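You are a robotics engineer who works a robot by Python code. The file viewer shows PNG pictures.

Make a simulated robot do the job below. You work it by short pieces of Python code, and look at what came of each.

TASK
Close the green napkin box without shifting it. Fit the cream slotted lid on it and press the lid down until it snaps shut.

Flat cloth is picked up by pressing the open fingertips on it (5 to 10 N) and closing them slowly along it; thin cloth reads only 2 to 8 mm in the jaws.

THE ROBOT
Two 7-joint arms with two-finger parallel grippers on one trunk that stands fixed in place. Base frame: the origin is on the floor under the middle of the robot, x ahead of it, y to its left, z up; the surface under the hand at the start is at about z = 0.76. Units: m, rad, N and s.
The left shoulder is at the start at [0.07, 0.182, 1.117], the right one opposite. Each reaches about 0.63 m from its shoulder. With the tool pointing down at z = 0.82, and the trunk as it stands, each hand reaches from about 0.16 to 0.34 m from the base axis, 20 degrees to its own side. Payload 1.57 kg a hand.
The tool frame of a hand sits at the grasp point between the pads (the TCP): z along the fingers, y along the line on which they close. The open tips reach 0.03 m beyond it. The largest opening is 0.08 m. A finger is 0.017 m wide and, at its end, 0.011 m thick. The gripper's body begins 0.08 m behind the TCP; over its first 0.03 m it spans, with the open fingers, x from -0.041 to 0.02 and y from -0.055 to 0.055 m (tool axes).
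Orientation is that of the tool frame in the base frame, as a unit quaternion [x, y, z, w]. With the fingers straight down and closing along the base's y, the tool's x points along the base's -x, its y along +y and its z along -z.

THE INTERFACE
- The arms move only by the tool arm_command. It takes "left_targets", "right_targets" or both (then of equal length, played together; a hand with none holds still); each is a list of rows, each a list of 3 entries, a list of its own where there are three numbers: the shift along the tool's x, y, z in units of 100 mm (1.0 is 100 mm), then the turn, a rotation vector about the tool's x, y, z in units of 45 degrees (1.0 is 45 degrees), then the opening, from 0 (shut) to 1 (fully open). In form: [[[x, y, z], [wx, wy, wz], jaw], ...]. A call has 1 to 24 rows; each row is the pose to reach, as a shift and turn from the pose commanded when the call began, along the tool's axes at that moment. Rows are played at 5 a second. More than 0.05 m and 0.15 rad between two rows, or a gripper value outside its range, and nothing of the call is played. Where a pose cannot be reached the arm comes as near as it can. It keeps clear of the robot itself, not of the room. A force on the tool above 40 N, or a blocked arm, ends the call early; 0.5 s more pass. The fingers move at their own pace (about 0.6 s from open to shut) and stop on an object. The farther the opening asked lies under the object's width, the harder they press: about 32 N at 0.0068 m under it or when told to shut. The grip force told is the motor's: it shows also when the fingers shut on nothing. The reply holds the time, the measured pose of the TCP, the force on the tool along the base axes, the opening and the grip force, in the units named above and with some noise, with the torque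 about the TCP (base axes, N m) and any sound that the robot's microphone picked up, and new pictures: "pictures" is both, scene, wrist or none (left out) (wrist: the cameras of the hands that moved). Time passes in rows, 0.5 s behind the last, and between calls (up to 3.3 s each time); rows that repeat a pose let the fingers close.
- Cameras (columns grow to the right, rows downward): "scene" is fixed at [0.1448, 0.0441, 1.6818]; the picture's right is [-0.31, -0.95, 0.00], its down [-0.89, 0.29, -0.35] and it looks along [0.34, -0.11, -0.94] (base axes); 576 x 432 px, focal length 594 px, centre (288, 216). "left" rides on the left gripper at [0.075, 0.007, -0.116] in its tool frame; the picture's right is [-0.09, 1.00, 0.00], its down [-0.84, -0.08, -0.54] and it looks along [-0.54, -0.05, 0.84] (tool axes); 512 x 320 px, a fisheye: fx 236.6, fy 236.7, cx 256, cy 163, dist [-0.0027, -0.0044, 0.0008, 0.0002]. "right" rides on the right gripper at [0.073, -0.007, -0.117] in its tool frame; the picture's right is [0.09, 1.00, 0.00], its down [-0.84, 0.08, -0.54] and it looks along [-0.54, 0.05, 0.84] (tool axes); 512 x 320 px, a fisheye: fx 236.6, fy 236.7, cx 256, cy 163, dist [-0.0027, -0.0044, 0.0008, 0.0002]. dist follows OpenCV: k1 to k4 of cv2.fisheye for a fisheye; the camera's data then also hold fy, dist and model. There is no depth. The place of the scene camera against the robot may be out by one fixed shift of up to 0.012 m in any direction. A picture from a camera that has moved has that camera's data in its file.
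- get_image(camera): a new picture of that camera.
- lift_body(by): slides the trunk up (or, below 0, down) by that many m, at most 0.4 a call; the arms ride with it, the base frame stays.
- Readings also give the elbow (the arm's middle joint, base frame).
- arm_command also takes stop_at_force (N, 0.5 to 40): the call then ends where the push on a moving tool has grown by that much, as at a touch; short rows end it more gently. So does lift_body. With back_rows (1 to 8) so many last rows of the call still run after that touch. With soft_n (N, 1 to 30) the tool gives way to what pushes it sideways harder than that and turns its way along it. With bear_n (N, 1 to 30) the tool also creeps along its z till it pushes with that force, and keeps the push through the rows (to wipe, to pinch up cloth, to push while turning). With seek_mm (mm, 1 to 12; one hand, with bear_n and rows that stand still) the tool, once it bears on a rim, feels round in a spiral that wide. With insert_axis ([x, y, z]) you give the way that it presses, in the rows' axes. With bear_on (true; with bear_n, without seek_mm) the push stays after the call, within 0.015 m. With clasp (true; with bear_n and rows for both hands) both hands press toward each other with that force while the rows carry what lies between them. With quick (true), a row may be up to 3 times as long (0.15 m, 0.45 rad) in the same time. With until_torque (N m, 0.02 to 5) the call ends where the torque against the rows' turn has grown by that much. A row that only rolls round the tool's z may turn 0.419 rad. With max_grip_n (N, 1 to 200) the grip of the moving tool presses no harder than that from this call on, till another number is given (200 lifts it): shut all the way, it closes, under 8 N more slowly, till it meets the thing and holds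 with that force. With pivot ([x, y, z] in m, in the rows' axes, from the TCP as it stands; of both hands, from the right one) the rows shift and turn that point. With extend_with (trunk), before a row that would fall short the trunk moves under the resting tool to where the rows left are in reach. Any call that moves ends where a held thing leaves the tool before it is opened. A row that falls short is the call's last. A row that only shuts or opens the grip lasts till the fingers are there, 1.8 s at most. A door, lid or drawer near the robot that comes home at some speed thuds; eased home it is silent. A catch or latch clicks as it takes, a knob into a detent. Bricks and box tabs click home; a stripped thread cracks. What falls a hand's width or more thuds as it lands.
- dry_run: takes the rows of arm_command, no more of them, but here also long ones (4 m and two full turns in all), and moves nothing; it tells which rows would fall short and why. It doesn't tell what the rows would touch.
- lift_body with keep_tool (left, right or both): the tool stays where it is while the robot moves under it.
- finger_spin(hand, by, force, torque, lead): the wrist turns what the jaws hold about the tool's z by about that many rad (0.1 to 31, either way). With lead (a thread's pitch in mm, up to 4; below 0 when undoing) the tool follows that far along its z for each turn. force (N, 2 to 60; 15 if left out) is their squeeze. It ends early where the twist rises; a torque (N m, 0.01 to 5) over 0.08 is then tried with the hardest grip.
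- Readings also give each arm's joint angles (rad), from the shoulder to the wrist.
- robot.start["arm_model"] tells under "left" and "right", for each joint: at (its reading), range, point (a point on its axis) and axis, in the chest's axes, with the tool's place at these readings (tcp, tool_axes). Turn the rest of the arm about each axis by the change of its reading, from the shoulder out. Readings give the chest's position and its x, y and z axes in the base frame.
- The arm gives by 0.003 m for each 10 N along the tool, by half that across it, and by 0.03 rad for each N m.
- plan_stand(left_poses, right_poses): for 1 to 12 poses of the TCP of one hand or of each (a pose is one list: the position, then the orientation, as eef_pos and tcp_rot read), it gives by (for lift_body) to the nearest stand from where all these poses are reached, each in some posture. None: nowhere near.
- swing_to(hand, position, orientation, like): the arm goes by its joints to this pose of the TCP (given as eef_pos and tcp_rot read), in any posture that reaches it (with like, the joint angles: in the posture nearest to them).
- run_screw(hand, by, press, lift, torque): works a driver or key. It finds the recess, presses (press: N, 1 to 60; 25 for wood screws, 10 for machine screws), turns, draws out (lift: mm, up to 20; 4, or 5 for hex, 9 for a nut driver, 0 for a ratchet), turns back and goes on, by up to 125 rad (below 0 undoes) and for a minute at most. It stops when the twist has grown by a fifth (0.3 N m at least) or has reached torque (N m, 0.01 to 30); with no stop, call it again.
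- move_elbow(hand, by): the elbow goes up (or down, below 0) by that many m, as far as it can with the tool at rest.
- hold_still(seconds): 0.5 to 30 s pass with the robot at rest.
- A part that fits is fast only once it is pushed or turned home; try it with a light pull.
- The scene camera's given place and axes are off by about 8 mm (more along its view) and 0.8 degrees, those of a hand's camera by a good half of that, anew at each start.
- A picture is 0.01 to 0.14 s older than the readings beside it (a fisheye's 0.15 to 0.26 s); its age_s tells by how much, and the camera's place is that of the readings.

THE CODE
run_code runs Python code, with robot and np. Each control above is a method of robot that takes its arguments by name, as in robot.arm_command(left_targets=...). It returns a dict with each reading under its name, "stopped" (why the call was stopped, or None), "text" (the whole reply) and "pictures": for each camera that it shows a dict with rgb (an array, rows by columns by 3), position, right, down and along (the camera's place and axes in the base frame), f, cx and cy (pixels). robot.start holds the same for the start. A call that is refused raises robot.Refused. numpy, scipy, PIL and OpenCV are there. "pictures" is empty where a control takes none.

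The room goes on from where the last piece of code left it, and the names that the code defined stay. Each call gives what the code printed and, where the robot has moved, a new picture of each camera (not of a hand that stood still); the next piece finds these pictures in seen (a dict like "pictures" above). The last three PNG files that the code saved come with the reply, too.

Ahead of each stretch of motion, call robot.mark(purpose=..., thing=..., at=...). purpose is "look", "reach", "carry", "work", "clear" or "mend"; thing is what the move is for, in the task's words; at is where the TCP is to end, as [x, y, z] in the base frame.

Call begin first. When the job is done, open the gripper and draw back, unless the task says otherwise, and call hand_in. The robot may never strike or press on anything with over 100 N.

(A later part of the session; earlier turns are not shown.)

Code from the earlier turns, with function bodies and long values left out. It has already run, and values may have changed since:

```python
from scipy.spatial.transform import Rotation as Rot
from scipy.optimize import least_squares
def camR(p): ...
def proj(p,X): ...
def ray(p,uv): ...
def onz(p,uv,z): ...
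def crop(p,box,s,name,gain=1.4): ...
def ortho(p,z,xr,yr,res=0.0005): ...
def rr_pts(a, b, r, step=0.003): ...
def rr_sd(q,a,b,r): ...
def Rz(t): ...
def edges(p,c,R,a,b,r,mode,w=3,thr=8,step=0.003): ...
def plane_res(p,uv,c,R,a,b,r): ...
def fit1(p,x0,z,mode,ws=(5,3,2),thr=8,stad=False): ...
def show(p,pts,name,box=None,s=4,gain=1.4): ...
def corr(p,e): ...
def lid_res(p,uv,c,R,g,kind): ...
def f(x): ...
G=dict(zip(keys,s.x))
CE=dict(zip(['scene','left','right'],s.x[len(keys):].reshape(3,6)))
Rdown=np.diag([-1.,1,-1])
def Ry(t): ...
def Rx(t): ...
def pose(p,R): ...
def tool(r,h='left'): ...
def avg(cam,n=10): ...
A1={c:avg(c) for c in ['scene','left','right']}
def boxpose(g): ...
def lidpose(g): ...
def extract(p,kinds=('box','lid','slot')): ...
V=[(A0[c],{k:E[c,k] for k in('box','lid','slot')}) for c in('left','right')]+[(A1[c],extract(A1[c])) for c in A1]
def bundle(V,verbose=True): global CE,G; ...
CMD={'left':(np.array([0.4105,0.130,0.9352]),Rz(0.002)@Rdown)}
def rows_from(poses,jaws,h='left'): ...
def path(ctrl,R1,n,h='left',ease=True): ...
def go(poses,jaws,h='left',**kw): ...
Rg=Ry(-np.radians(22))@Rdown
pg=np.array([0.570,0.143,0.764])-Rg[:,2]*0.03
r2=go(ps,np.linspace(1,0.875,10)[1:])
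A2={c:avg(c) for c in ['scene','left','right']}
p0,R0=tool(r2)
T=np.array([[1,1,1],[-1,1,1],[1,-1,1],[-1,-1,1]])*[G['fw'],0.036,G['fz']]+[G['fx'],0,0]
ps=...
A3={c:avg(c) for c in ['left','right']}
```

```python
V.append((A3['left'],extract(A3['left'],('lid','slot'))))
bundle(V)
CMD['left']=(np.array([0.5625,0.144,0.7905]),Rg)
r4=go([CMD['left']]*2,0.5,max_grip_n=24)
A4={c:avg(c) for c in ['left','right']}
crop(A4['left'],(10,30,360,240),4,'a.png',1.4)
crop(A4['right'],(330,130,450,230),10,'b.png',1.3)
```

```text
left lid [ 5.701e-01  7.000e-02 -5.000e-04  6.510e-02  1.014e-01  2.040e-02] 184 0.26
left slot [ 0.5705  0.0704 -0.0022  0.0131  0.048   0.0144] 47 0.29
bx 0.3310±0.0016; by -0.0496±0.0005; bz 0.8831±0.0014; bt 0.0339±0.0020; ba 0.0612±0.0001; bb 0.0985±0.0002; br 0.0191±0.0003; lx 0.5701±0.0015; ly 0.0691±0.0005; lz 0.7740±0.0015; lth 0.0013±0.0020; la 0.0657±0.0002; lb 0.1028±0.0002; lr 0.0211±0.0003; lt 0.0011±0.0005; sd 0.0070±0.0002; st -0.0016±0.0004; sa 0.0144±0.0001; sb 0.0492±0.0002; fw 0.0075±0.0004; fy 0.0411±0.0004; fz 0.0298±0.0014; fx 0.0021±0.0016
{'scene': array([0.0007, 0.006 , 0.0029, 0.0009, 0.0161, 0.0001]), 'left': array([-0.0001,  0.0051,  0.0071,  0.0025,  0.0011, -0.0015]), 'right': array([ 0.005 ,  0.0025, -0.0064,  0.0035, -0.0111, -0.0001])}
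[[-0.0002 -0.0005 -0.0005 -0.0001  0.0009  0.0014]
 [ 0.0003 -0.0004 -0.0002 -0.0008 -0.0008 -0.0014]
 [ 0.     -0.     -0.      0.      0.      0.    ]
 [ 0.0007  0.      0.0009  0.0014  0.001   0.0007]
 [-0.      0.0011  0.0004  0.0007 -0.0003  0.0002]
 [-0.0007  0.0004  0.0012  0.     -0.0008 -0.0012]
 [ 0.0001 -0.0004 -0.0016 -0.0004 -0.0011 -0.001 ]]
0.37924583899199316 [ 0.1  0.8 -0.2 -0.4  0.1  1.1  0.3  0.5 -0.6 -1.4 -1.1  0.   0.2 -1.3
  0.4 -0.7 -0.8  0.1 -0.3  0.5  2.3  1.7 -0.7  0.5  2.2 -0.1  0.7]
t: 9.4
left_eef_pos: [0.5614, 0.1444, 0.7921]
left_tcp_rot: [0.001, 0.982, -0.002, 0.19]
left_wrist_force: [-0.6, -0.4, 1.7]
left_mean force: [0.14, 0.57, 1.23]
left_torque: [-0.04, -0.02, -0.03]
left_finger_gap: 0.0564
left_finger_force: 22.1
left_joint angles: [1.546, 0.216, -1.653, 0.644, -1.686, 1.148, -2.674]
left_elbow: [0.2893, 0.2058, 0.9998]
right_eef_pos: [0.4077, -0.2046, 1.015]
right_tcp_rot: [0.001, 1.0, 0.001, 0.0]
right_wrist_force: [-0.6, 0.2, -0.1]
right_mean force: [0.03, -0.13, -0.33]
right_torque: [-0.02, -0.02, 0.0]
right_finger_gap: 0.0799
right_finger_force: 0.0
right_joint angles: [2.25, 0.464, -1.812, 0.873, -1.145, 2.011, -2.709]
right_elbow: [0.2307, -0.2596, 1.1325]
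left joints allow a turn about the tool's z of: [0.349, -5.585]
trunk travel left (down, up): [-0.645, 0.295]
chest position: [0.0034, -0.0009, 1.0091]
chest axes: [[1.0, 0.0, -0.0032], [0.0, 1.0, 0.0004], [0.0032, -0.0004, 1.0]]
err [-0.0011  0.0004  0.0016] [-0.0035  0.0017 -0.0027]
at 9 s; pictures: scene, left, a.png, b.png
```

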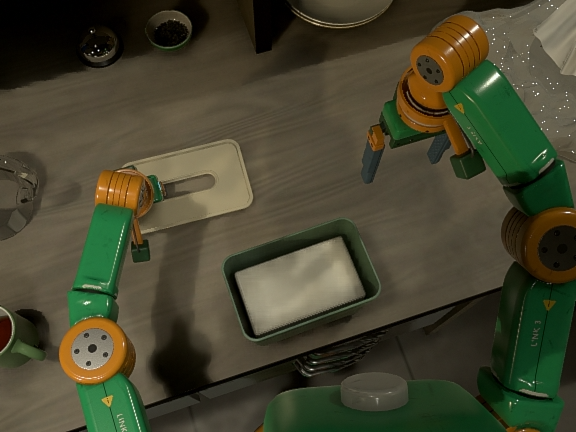

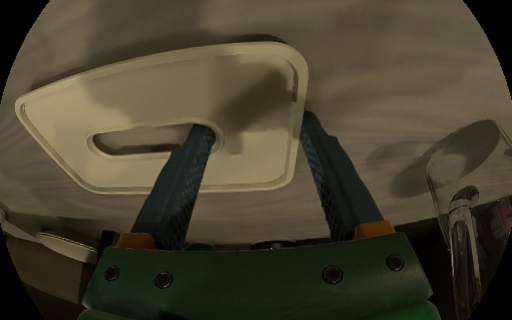

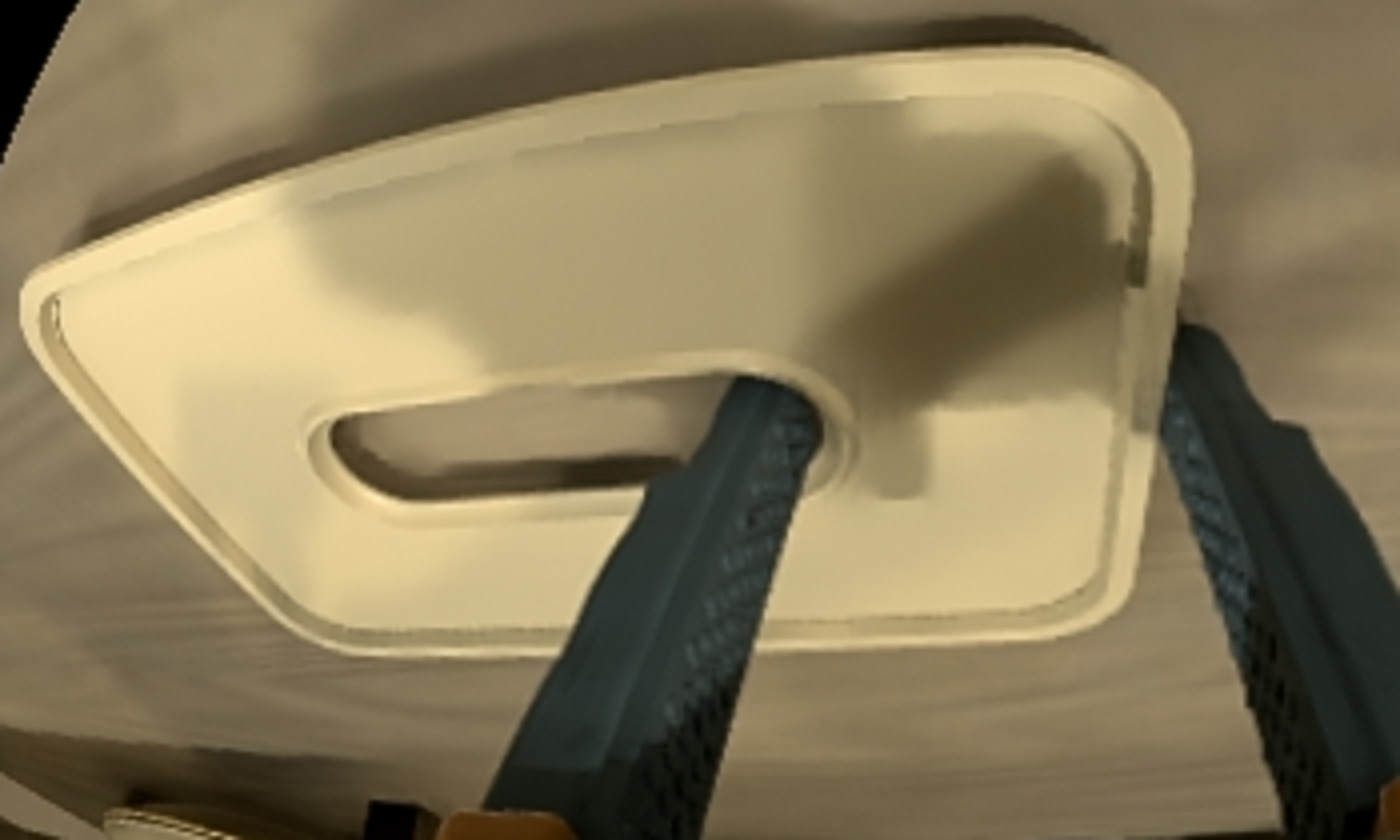

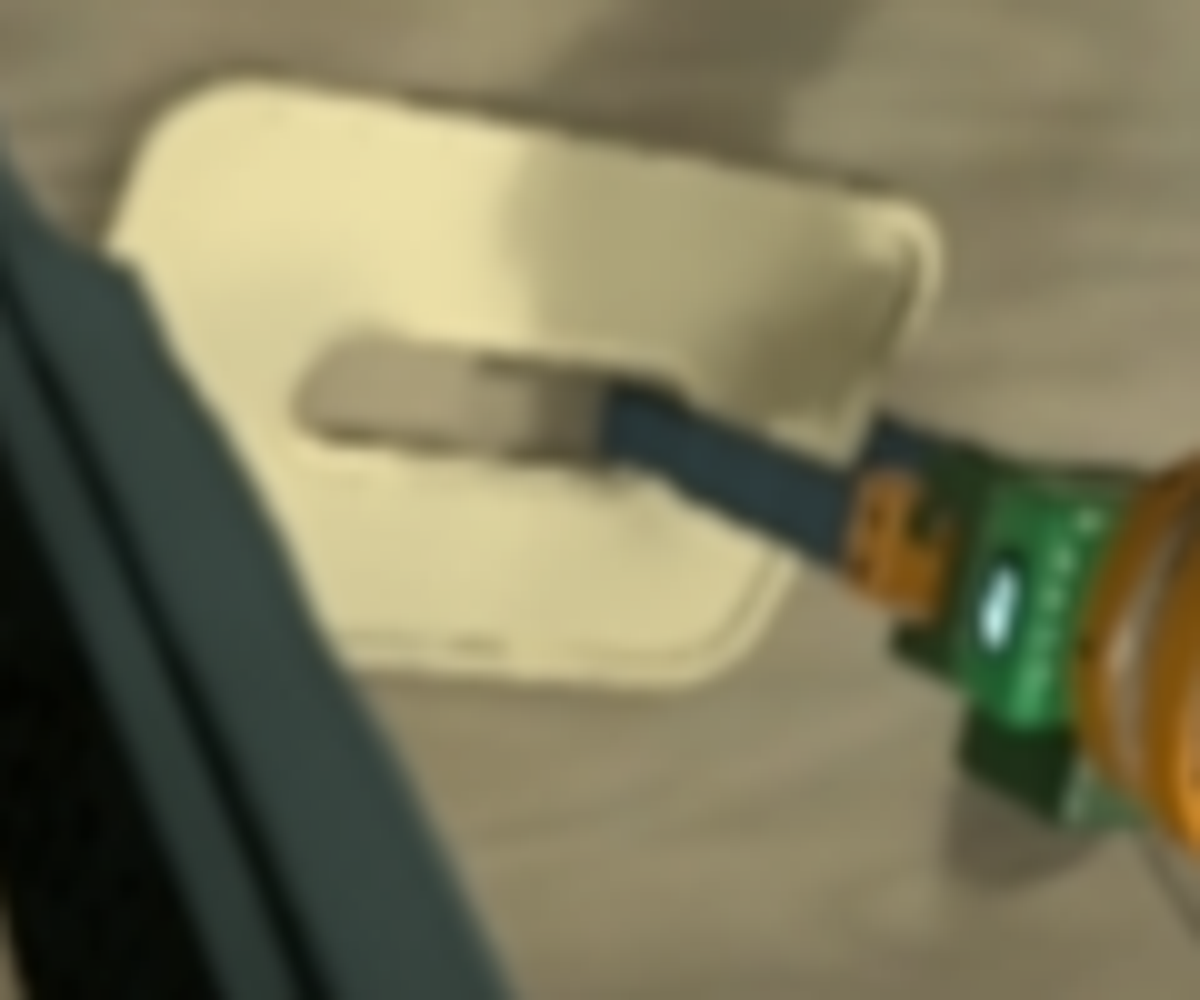

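```python
def fitlid(views,c,R,ws=(8,5,3,2),verbose=True,g=None):
    g=g or G
    qs=[corr(p,CE[p['cam']]) for p in views]
    for w in ws:
        obs=[]
        for q in qs:
            ww=w if q['cam']=='left' else max(2,w*0.6)
            obs.append((q,'lid',edges(q,c-R[:,2]*g['lt']/2,R,g['la'],g['lb'],g['lr'],'out',ww,6)))
            obs.append((q,'slot',edges(q,c-R[:,2]*(g['sd']+g['st']/2),R,g['sa']-.0007,g['sb']-.0005,g['sa']-.0007,'in',ww,6)))
        obs=[o for o in obs if len(o[2])]
        f=lambda x: np.concatenate([lid_res(q,uv,c+x[:3],Rot.from_rotvec(x[3:]).as_matrix()@R,g,k)*1000 for q,k,uv in obs])
        s=least_squares(f,np.zeros(6),loss='cauchy',f_scale=0.4 if w<4 else 1.5,x_scale=0.01); x=s.x
        c=c+x[:3]; R=Rot.from_rotvec(x[3:]).as_matrix()@R
    if verbose: print([p['cam'] for p in views],c.round(4),np.degrees(Rot.from_matrix(R).as_rotvec()).round(2),'n',len(s.fun),'med',np.median(np.abs(s.fun)).round(2))
    return c,R
def outline(p,c,R):
    q=corr(p,CE[p['cam']]); o=[]
    for cc,RR,a,b,r in [(c,R,G['la'],G['lb'],G['lr']),(c-R[:,2]*G['sd'],R,G['sa'],G['sb'],G['sa']),(*boxpose(G),G['ba'],G['bb'],G['br'])]:
        P,_=rr_pts(a,b,r); o.append(proj(q,cc+np.c_[P,np.zeros(len(P))]@RR.T))
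    return o
A4['scene']=avg('scene')
for A in (A2,A3): fitlid([A['left']],*lidpose(G))
c0=np.array([0.566,0.069,0.775]); R0=Rz(-0.05)
for v in (['left'],['scene'],['right'],['scene','right'],['left','scene','right']): c4,R4=fitlid([A4[k] for k in v],c0,R0)
p0,Rt=tool(r4); print('in tool',(c4-p0)@Rt)
robot.mark(purpose='carry',thing='cream slotted lid',at=[0.322,0.026,0.905])
ps=path([[0.56,0.144,0.83],[0.54,0.138,0.87]],Rz(0.02)@Rg,6)
print(robot.dry_run(left_targets=rows_from(ps,[0.5]*len(ps)))['text'])
r5=go(ps,0.5)
A5={c:avg(c,6) for c in ['left','right','scene']}
p1,R1=tool(r5); c=p1+R1@((c4-p0)@Rt); R=R1@Rt.T@R4
for v in (['left'],['scene'],['right'],['scene','right'],['left','scene','right']): c5,R5=fitlid([A5[k] for k in v],c,R)
print('in tool',(c5-p1)@R1)
show(A5['left'],outline(A5['left'],c5,R5),'a.png',(0,0,360,240),4)
```

```text
['left'] [0.5689 0.0701 0.7743] [ 0.16 -0.03  0.15] n 259 med 0.15
['left'] [0.5716 0.0689 0.7731] [0.11 0.   0.1 ] n 247 med 0.19
['left'] [0.566  0.0684 0.7745] [-0.04  0.19 -2.49] n 243 med 0.21
['scene'] [0.5661 0.0683 0.7706] [-0.35 -0.19 -2.77] n 254 med 0.17
['right'] [0.5641 0.0686 0.773 ] [ 0.21 -0.25 -2.48] n 193 med 0.18
['scene', 'right'] [0.5647 0.0686 0.7727] [ 0.14 -0.43 -2.43] n 448 med 0.41
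['left', 'scene', 'right'] [0.564  0.0684 0.7744] [ 0.   -0.6  -2.51] n 608 med 0.49
in tool [ 0.00412833 -0.07588336  0.01766293]
every row is in reach
t: 11.0
left_eef_pos: [0.5387, 0.138, 0.8696]
left_tcp_rot: [-0.009, 0.982, 0.003, 0.19]
left_wrist_force: [0.1, -0.2, -0.8]
left_torque: [0.02, 0.0, -0.02]
left_finger_gap: 0.0564
left_finger_force: 22.3
left_joint angles: [1.749, 0.344, -1.632, 0.956, -1.665, 1.356, -2.496]
left_elbow: [0.2802, 0.2344, 1.0455]
right_eef_pos: [0.408, -0.2045, 1.0149]
right_tcp_rot: [0.001, 1.0, 0.001, 0.0]
right_wrist_force: [-0.5, 0.1, 0.4]
right_torque: [-0.03, 0.0, 0.01]
right_finger_gap: 0.0799
right_finger_force: 0.0
right_joint angles: [2.25, 0.464, -1.81, 0.873, -1.145, 2.011, -2.709]
right_elbow: [0.2307, -0.2596, 1.1325]
left joints allow a turn about the tool's z of: [0.349, -5.585]
trunk travel left (down, up): [-0.645, 0.295]
chest position: [0.0036, -0.0004, 1.0075]
chest axes: [[1.0, 0.0, -0.0036], [0.0, 1.0, 0.0003], [0.0036, -0.0003, 1.0]]
err [-0.0013  0.     -0.0004] [ 0.0024  0.0018 -0.0012]
['left'] [0.5448 0.0642 0.8534] [ 0.29  0.2  -1.21] n 234 med 0.31
['scene'] [0.5423 0.064  0.8545] [ 0.26  0.66 -1.53] n 252 med 0.21
['right'] [0.5423 0.0633 0.8534] [ 0.14 -0.14 -1.56] n 196 med 0.31
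['scene', 'right'] [0.5431 0.0639 0.8525] [ 0.34 -0.02 -1.55] n 447 med 0.27
['left', 'scene', 'right'] [0.5428 0.064  0.8531] [ 0.17 -0.15 -1.51] n 594 med 0.36
in tool [ 0.00357655 -0.07412861  0.01613907]
at 11 s; pictures: scene, left, a.png
```

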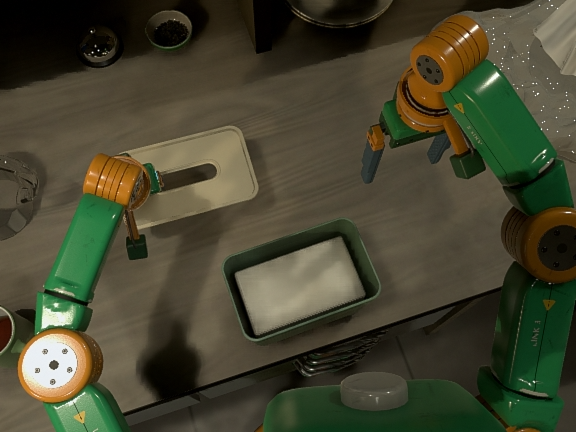

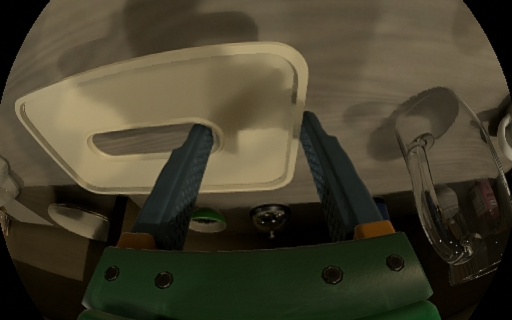

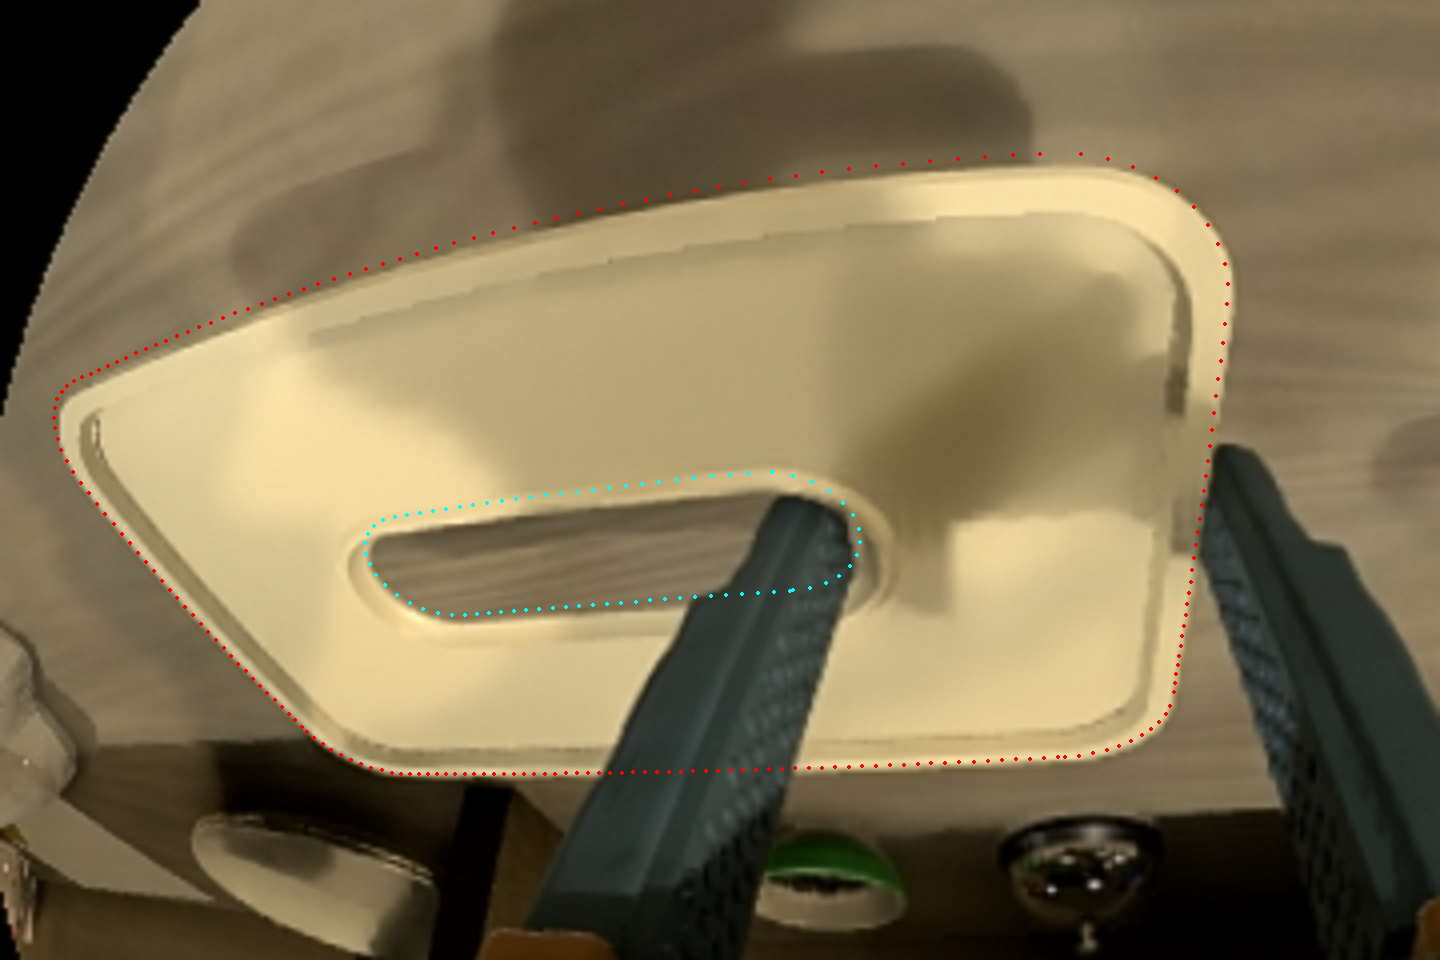

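```python
cl=np.array([0.5433,0.0639,0.853]); Rl=Rot.from_rotvec(np.radians([0.2,0.05,-1.5])).as_matrix()
pc,Rc=CMD['left']; pc_eff=pc+np.array([-0.0007,0,0])
off=(cl-pc_eff)@Rc; Roff=Rc.T@Rl
cb,Rb=boxpose(G)
Rp=Rb@Roff.T; pp=cb+[0,0,0.026]-Rp@off
print(pp)
ps=path([[0.52,0.132,0.975],[0.36,0.04,0.985],pp],Rp,13)
for p,R in ps: print((p+R@off).round(3))
d=robot.dry_run(left_targets=rows_from(ps+[(pp-[0,0,.03],Rp)],[0.5]*14))['text']; print(d)
if d=='every row is in reach':
    robot.mark(purpose='carry',thing='cream slotted lid',at=(pp-[0,0,0.022]).tolist())
    r6=go(ps,0.5)
    A6={c:avg(c,8) for c in ['left','right','scene']}
    p1,R1=tool(r6); c=p1+R1@off; R=R1@Roff
    for v in (['left'],['scene'],['right'],['scene','right']): c6,R6=fitlid([A6[k] for k in v],c,R)
    print(cb,np.degrees(G['bt']))
    crop(A6['left'],(0,0,400,240),4,'a.png',1.4)
    crop(A6['right'],(280,0,480,130),7,'b.png',1.4)
    crop(A6['scene'],(195,195,405,365),7,'c.png',1.4)
```

```text
[0.32250287 0.02414004 0.92588322]
[0.541 0.063 0.867]
[0.533 0.059 0.884]
[0.521 0.053 0.901]
[0.504 0.044 0.917]
[0.483 0.032 0.93 ]
[0.457 0.018 0.94 ]
[0.431 0.003 0.944]
[ 0.405 -0.011  0.945]
[ 0.381 -0.024  0.941]
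[ 0.361 -0.034  0.934]
[ 0.347 -0.042  0.926]
[ 0.337 -0.047  0.917]
[ 0.331 -0.05   0.909]
every row is in reach
t: 12.0
left_eef_pos: [0.5037, 0.1226, 0.9273]
left_tcp_rot: [-0.019, 0.981, 0.003, 0.194]
left_wrist_force: [0.3, 0.5, -0.5]
left_torque: [-0.02, 0.02, 0.01]
left_finger_gap: 0.0399
left_finger_force: 0.0
left_joint angles: [1.897, 0.398, -1.588, 1.173, -1.618, 1.515, -2.328]
left_elbow: [0.2687, 0.2491, 1.0762]
right_eef_pos: [0.4068, -0.2047, 1.0152]
right_tcp_rot: [0.001, 1.0, 0.001, 0.0]
right_wrist_force: [-0.3, 0.4, 0.8]
right_torque: [0.02, -0.03, 0.0]
right_finger_gap: 0.0799
right_finger_force: 0.0
right_joint angles: [2.248, 0.463, -1.812, 0.871, -1.145, 2.011, -2.71]
right_elbow: [0.2307, -0.2596, 1.1325]
left joints allow a turn about the tool's z of: [0.524, -5.236]
trunk travel left (down, up): [-0.645, 0.295]
chest position: [0.0026, 0.0002, 1.0081]
chest axes: [[1.0, 0.0, -0.0027], [0.0, 1.0, 0.0005], [0.0027, -0.0005, 1.0]]
stopped in row 4 (left hand): the held thing left the tool; the commanded pose is now the measured one
err [0.1812 0.0985 0.0014] [ 0.0024 -0.0056 -0.0416]
['left'] [0.5168 0.0429 0.8961] [-0.88 -9.48 -1.9 ] n 23 med 0.27
['scene'] [0.4519 0.029  1.0323] [ 3.38 16.23  4.85] n 58 med 0.45
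['right'] [ 0.4612 -0.01    0.9762] [-1.79 14.96  0.58] n 24 med 0.51
['scene', 'right'] [0.4953 0.0418 0.929 ] [ 5.33 -1.94  4.78] n 88 med 1.12
[ 0.33095896 -0.0496446   0.88314611] 1.9396838967148404
at 12 s; pictures: scene, left, a.png, b.png, c.png
```

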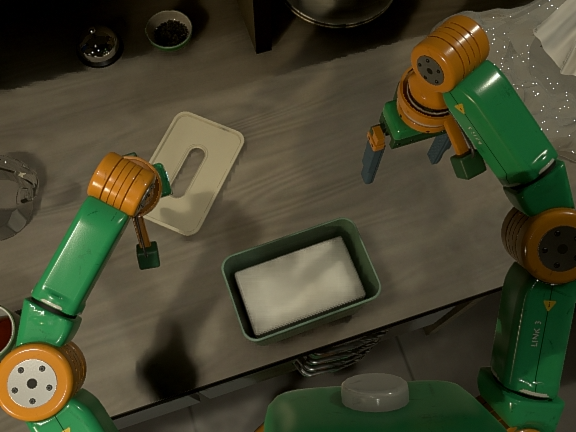

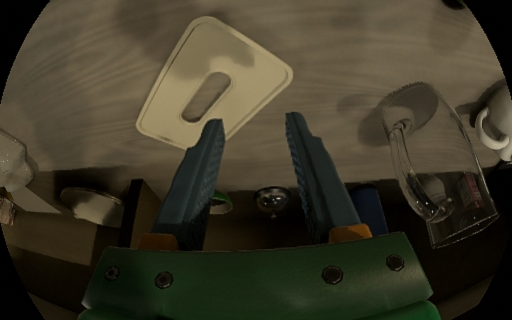

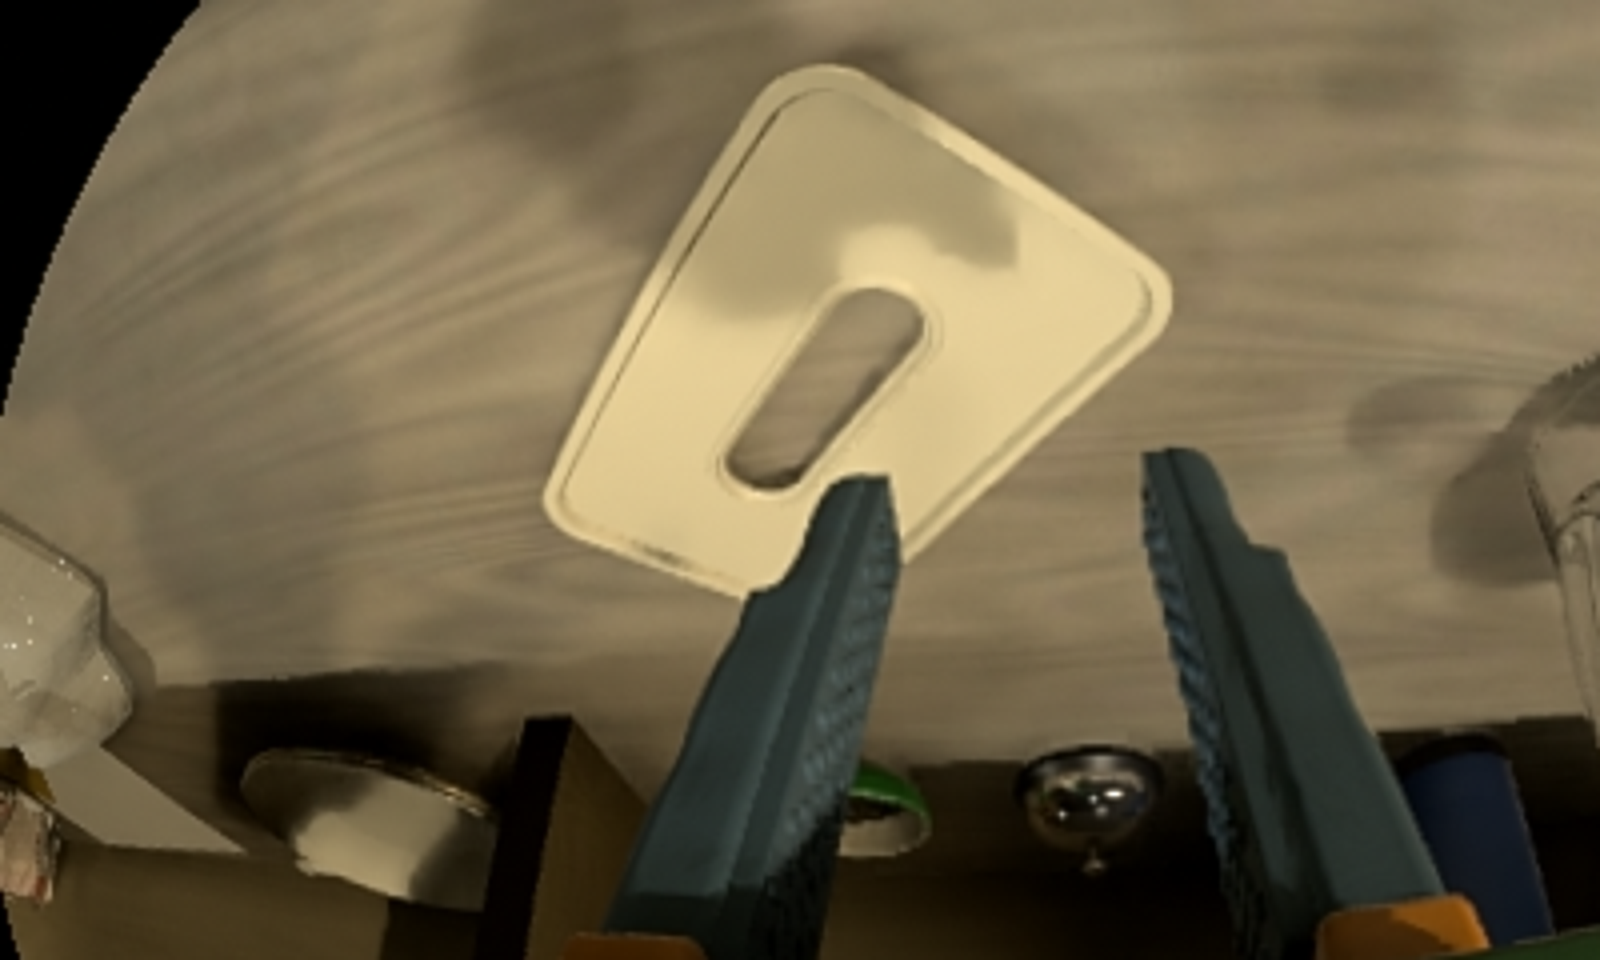

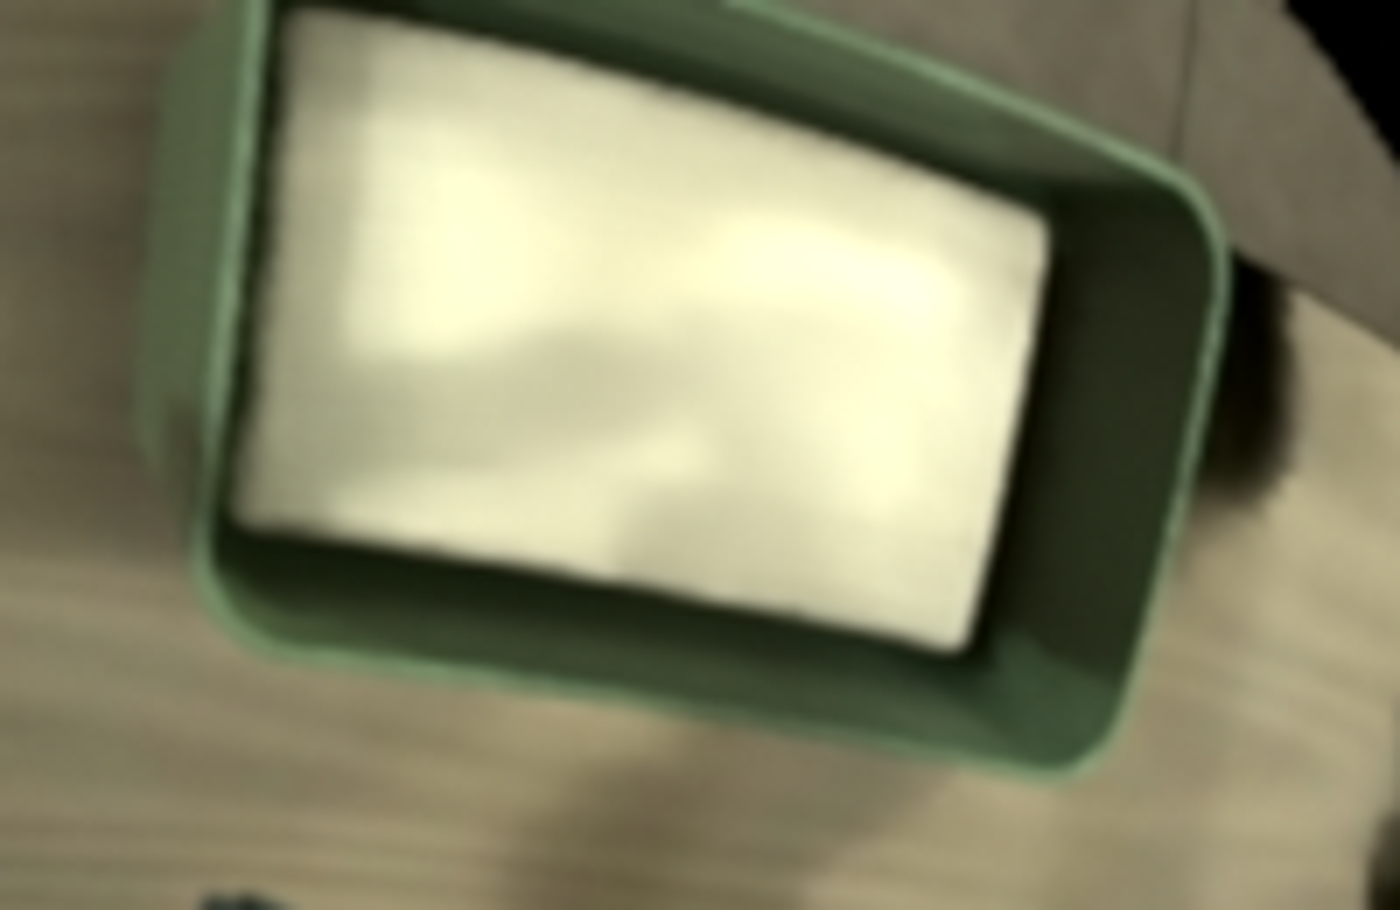

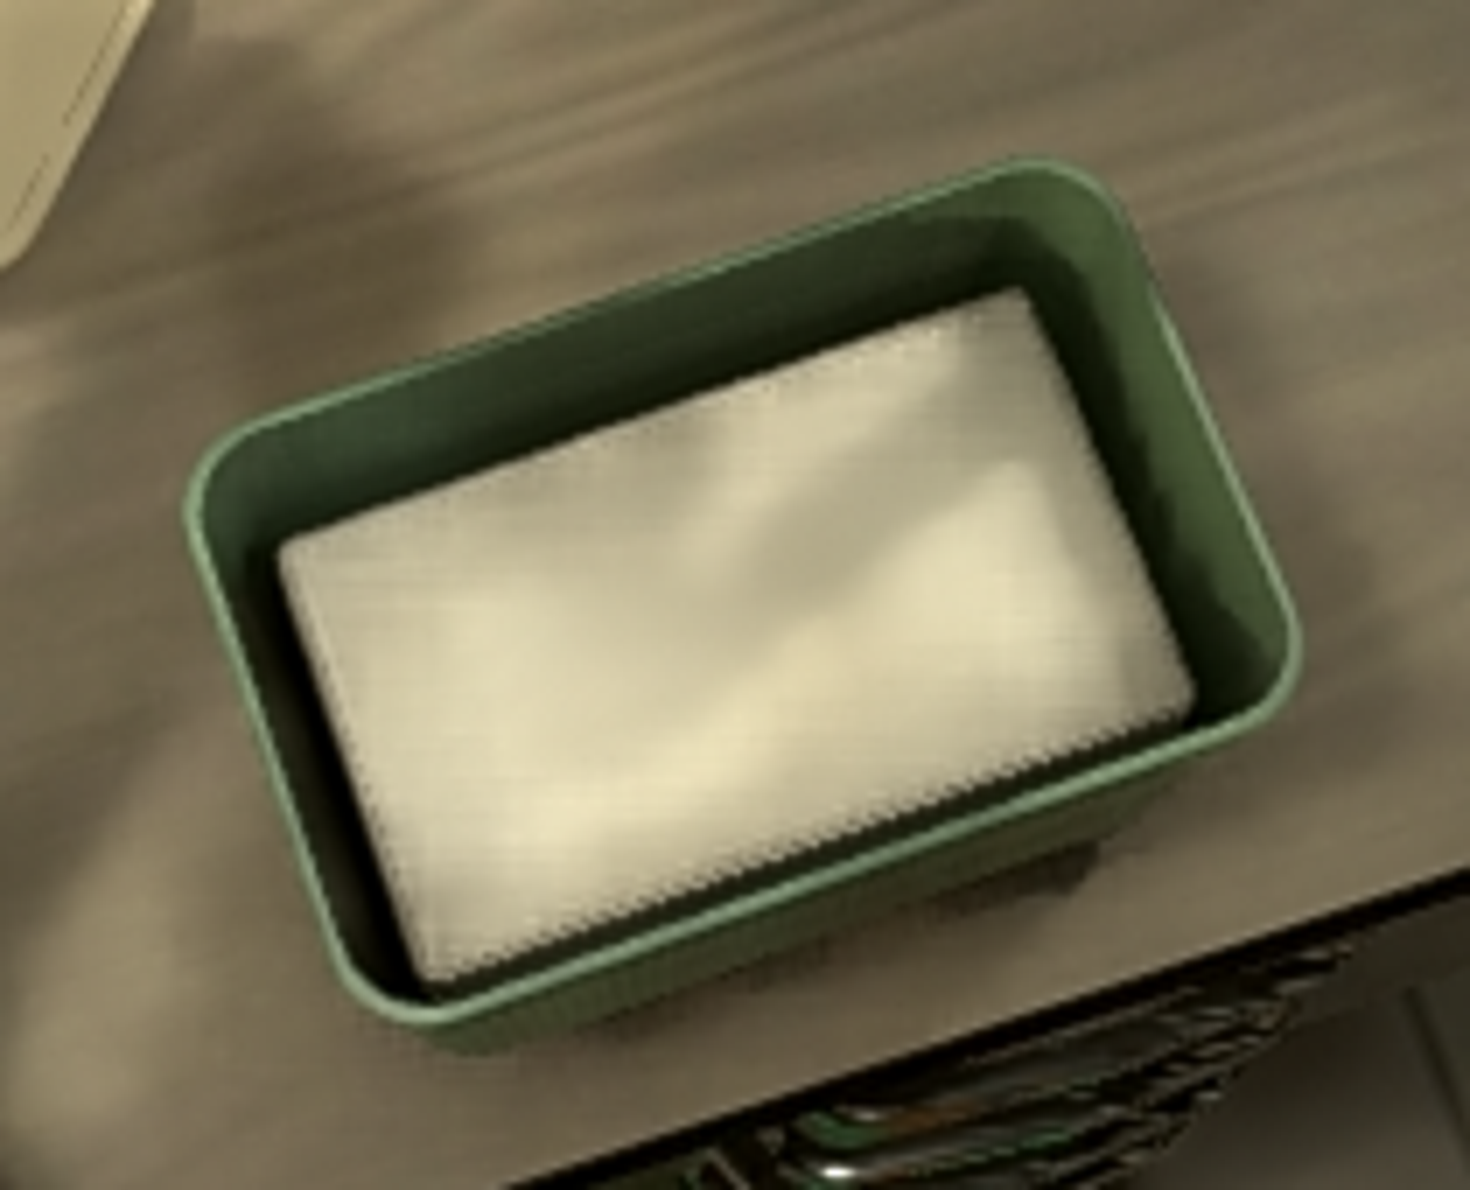

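```python
q=corr(A6['left'],CE['left'])
e=onz(q,np.array([[895,292],[755,488]])/4,0.768); print(e)
c0=np.r_[e.mean(0)[:2],0.774]; d=e[0]-e[1]; yaw0=np.arctan2(d[1],d[0])-np.pi/2; print(c0,np.degrees(yaw0))
c6,R6=fitlid([A6['left']],c0,Rz(yaw0),ws=(12,8,5,3,2))
for v in (['scene'],['right'],['scene','right','left']): cc,RR=fitlid([A6[k] for k in v],c6,R6)
c6,R6=cc,RR
extract(A6['scene'],('box',)); extract(A1['scene'],('box',))
show(A6['left'],outline(A6['left'],c6,R6),'a.png',None,3)
print('jug',onz(q,[[385,105],[440,100],[410,135]],0.76).round(3))
print('mug',onz(corr(A1['left'],CE['left']),[[413,75],[425,42]],0.76).round(3),onz(corr(A1['left'],CE['left']),[[455,95],[490,95]],0.86).round(3))
psi=Rot.from_matrix(R6).as_rotvec()[2]; ax=Rz(psi)[:,0]; ay=Rz(psi)[:,1]
Ru=Rz(psi+np.pi/2)@Rdown
def tilted(t): return Rot.from_rotvec(-ax*np.radians(t)).as_matrix()@Ru
def tippose(xy,zlow,t):
    R=tilted(t); tip=np.r_[xy[:2],zlow+0.0075*abs(np.sin(np.radians(t)))]
    return tip-R@np.array([0.002,0,0.03]),R
Rbx=Rz(G['bt']+np.pi/2)@Rdown; pbx=cb-Rb[:,0]*0.04+[0,0,0.017]
for t in (16,19,22,25):
    s0=c6-ax*0.04+ay*0.022
    pin,Rin=tippose(s0,0.760,t)
    ps=path([[0.51,0.10,0.90],pin+[0,0,0.035]],Rin,6)+[(pin,Rin)]+[tippose(s0+ay*0.14*u,0.76,t*(1-u)) for u in (0.2,0.4,0.6,0.8,1)]+[tippose(s0+ay*0.102,0.76,0)]
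    pl=ps[-1][0]
    ps+=[(pl+[-0.005,0,0.08],Ru),(pl+[-0.04,-0.03,0.15],Rz(-0.3)@Ru),(pbx+[0.05,0.05,0.05],Rbx),(pbx+[0,0,0.03],Rbx),(pbx,Rbx)]
    print(t,Rin[:,2].round(2),pin.round(3),pl.round(3),robot.dry_run(left_targets=rows_from(ps,[0.75]*len(ps)))['text'])
```

```text
[[0.55102228 0.0873864  0.768     ]
 [0.62742435 0.02517755 0.768     ]]
[0.58922332 0.05628197 0.774     ] 50.846488406043626
['left'] [0.5835 0.0584 0.7821] [-0.1   2.61 48.6 ] n 262 med 0.15
['scene'] [0.5904 0.0607 0.7712] [-0.43  0.33 48.3 ] n 254 med 0.16
['right'] [0.5859 0.0551 0.7833] [-0.33  1.24 47.83] n 176 med 0.24
['scene', 'right', 'left'] [0.5872 0.0604 0.7784] [ 0.51  1.06 48.49] n 603 med 0.51
scene box [ 0.331  -0.0497  0.0328  0.0613  0.0984  0.0189] 182 0.13
scene box [ 0.331  -0.0496  0.0327  0.0613  0.0985  0.0189] 182 0.13
jug [[0.615 0.319 0.76 ]
 [0.596 0.429 0.76 ]
 [0.686 0.405 0.76 ]]
mug [[0.401 0.352 0.76 ]
 [0.35  0.37  0.76 ]] [[0.397 0.342 0.86 ]
 [0.392 0.413 0.86 ]]
16 [ 0.21 -0.18 -0.96] [0.537 0.052 0.79 ] [0.466 0.114 0.79 ] left hand would fall short: row 5, 6, 7 (row 5: the arm is stretched; short by 0.026 m and 0.367 rad; another posture of the arm reaches the last pose; with extend_with the robot looks for a place from which the rows are in reach)
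19 [ 0.24 -0.22 -0.95] [0.536 0.053 0.79 ] [0.466 0.114 0.79 ] every row is in reach
22 [ 0.28 -0.25 -0.93] [0.534 0.054 0.79 ] [0.466 0.114 0.79 ] every row is in reach
25 [ 0.32 -0.28 -0.91] [0.533 0.055 0.79 ] [0.466 0.114 0.79 ] every row is in reach
at 12 s; pictures: scene, a.png
```

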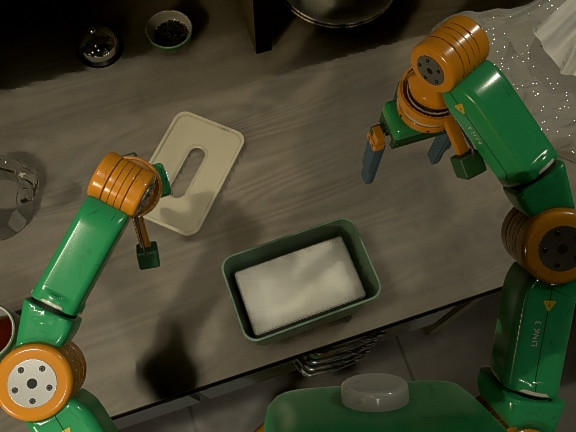

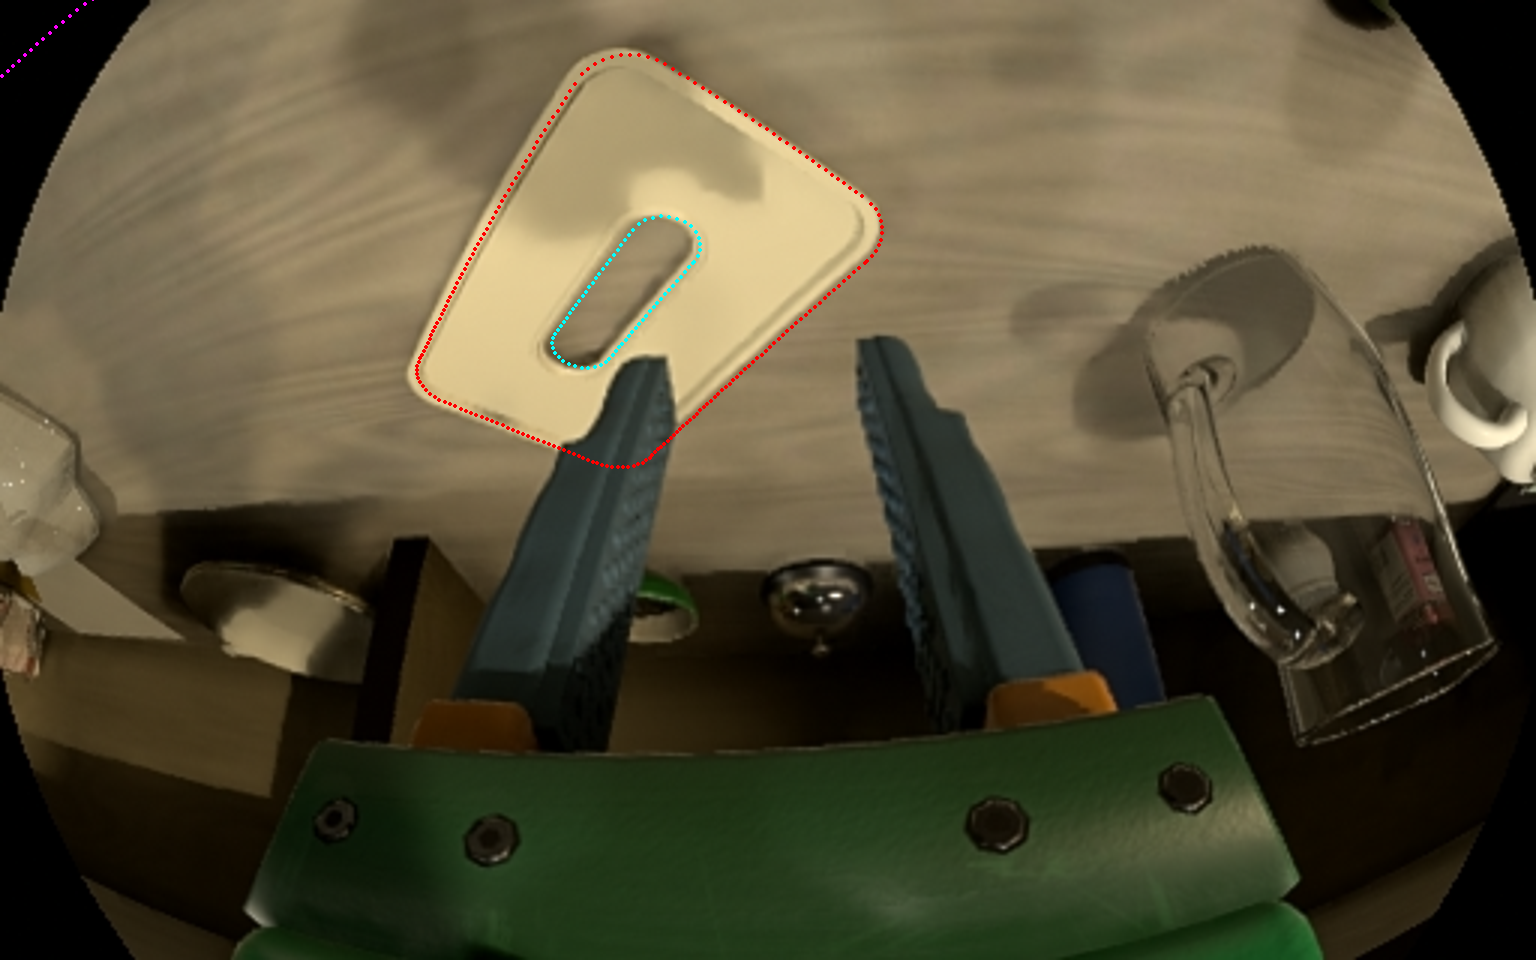

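```python
A7={c:avg(c,8) for c in ['left','right','scene']}
print(A7['left']['position'],A6['left']['position'],A7['left']['age_s'])
for v in (['left'],['scene'],['right'],['scene','right','left']): c7,R7=fitlid([A7[k] for k in v],c6,R6)
def fitflat(p,c,R,z=None):
    q=corr(p,CE[p['cam']]); z=G['lz'] if z is None else z
    x,uv,s=fit1(q,[c[0],c[1],Rot.from_matrix(R).as_rotvec()[2],G['la'],G['lb'],G['lr']],z-G['lt']/2,'out'); print(p['cam'],x.round(4),np.degrees(x[2]).round(2),len(uv)); return x
for k in A7: fitflat(A7[k],c7,R7)
```

```text
[0.3897 0.1255 1.0073] [0.3897 0.1255 1.0073] 0.195
['left'] [0.5836 0.0584 0.7821] [-0.11  2.61 48.6 ] n 262 med 0.15
['scene'] [0.5904 0.0607 0.7713] [-0.45  0.34 48.29] n 254 med 0.16
['right'] [0.5858 0.0548 0.7836] [-0.31  1.32 47.87] n 176 med 0.25
['scene', 'right', 'left'] [0.5872 0.0604 0.7783] [ 0.52  1.05 48.49] n 603 med 0.5
left [0.59   0.0555 0.8477 0.0674 0.1061 0.0184] 48.57 168
right [0.5959 0.0587 0.8308 0.0665 0.1103 0.0214] 47.6 120
scene [0.5892 0.0607 0.8443 0.0655 0.1028 0.0207] 48.38 173
at 12 s; pictures: none, as the robot has not moved
```

```python
cL=np.array([0.589,0.0607,0.774]); psi=np.radians(48.4); ax=Rz(psi)[:,0]; ay=Rz(psi)[:,1]; Ru=Rz(psi+np.pi/2)@Rdown
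s0=cL-ax*0.04+ay*0.022
pin,Rin=tippose(s0,0.760,23)
ps=path([[0.512,0.085,0.90],pin+[0,0,0.033]+ay*0.004],Rin,22)
print(max(Rot.from_matrix(a[1].T@b[1]).magnitude() for a,b in zip(ps,ps[1:])))
d=robot.dry_run(left_targets=rows_from(ps+[(pin,Rin)],[0.8]*23))['text']; print(d)
if d=='every row is in reach':
    robot.mark(purpose='mend',thing='cream slotted lid',at=pin.tolist())
    r8=go(ps,np.minimum(0.8,0.5+0.05*np.arange(1,23)))
    A8={c:avg(c,8) for c in ['left','right','scene']}
    for v in (['left'],['scene'],['right']): c8,R8=fitlid([A8[k] for k in v],cL,Rz(psi))
    show(A8['left'],outline(A8['left'],cL,Rz(psi)),'a.png',None,3)
```

```text
0.138314305372976
every row is in reach
t: 17.0
left_eef_pos: [0.5344, 0.0565, 0.8228]
left_tcp_rot: [0.916, -0.349, 0.184, 0.072]
left_wrist_force: [-0.5, -0.2, 0.5]
left_torque: [0.02, 0.03, 0.01]
left_finger_gap: 0.0639
left_finger_force: 0.1
left_joint angles: [1.578, 0.194, -1.524, 0.764, -1.534, 1.213, -0.168]
left_elbow: [0.2897, 0.2053, 1.0103]
right_eef_pos: [0.4066, -0.2031, 1.0155]
right_tcp_rot: [0.001, 1.0, 0.001, 0.0]
right_wrist_force: [0.1, 0.0, 0.4]
right_torque: [0.03, -0.01, 0.02]
right_finger_gap: 0.0799
right_finger_force: 0.1
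right_joint angles: [2.25, 0.464, -1.81, 0.874, -1.145, 2.011, -2.709]
right_elbow: [0.2307, -0.2596, 1.1325]
left joints allow a turn about the tool's z of: [2.793, -3.142]
trunk travel left (down, up): [-0.645, 0.295]
chest position: [0.0034, -0.0006, 1.0077]
chest axes: [[1.0, 0.0, -0.0036], [0.0, 1.0, 0.0006], [0.0036, -0.0006, 1.0]]
err [ 0.0015 -0.0006  0.    ] [-0.0002  0.005  -0.0027]
['left'] [0.5972 0.06   0.7761] [-0.3   0.69 48.36] n 208 med 0.14
['scene'] [0.5904 0.0607 0.7713] [-0.4   0.31 48.32] n 221 med 0.15
['right'] [0.5864 0.054  0.7829] [-0.13  1.11 48.56] n 145 med 0.16
at 17 s; pictures: scene, left, a.png
```

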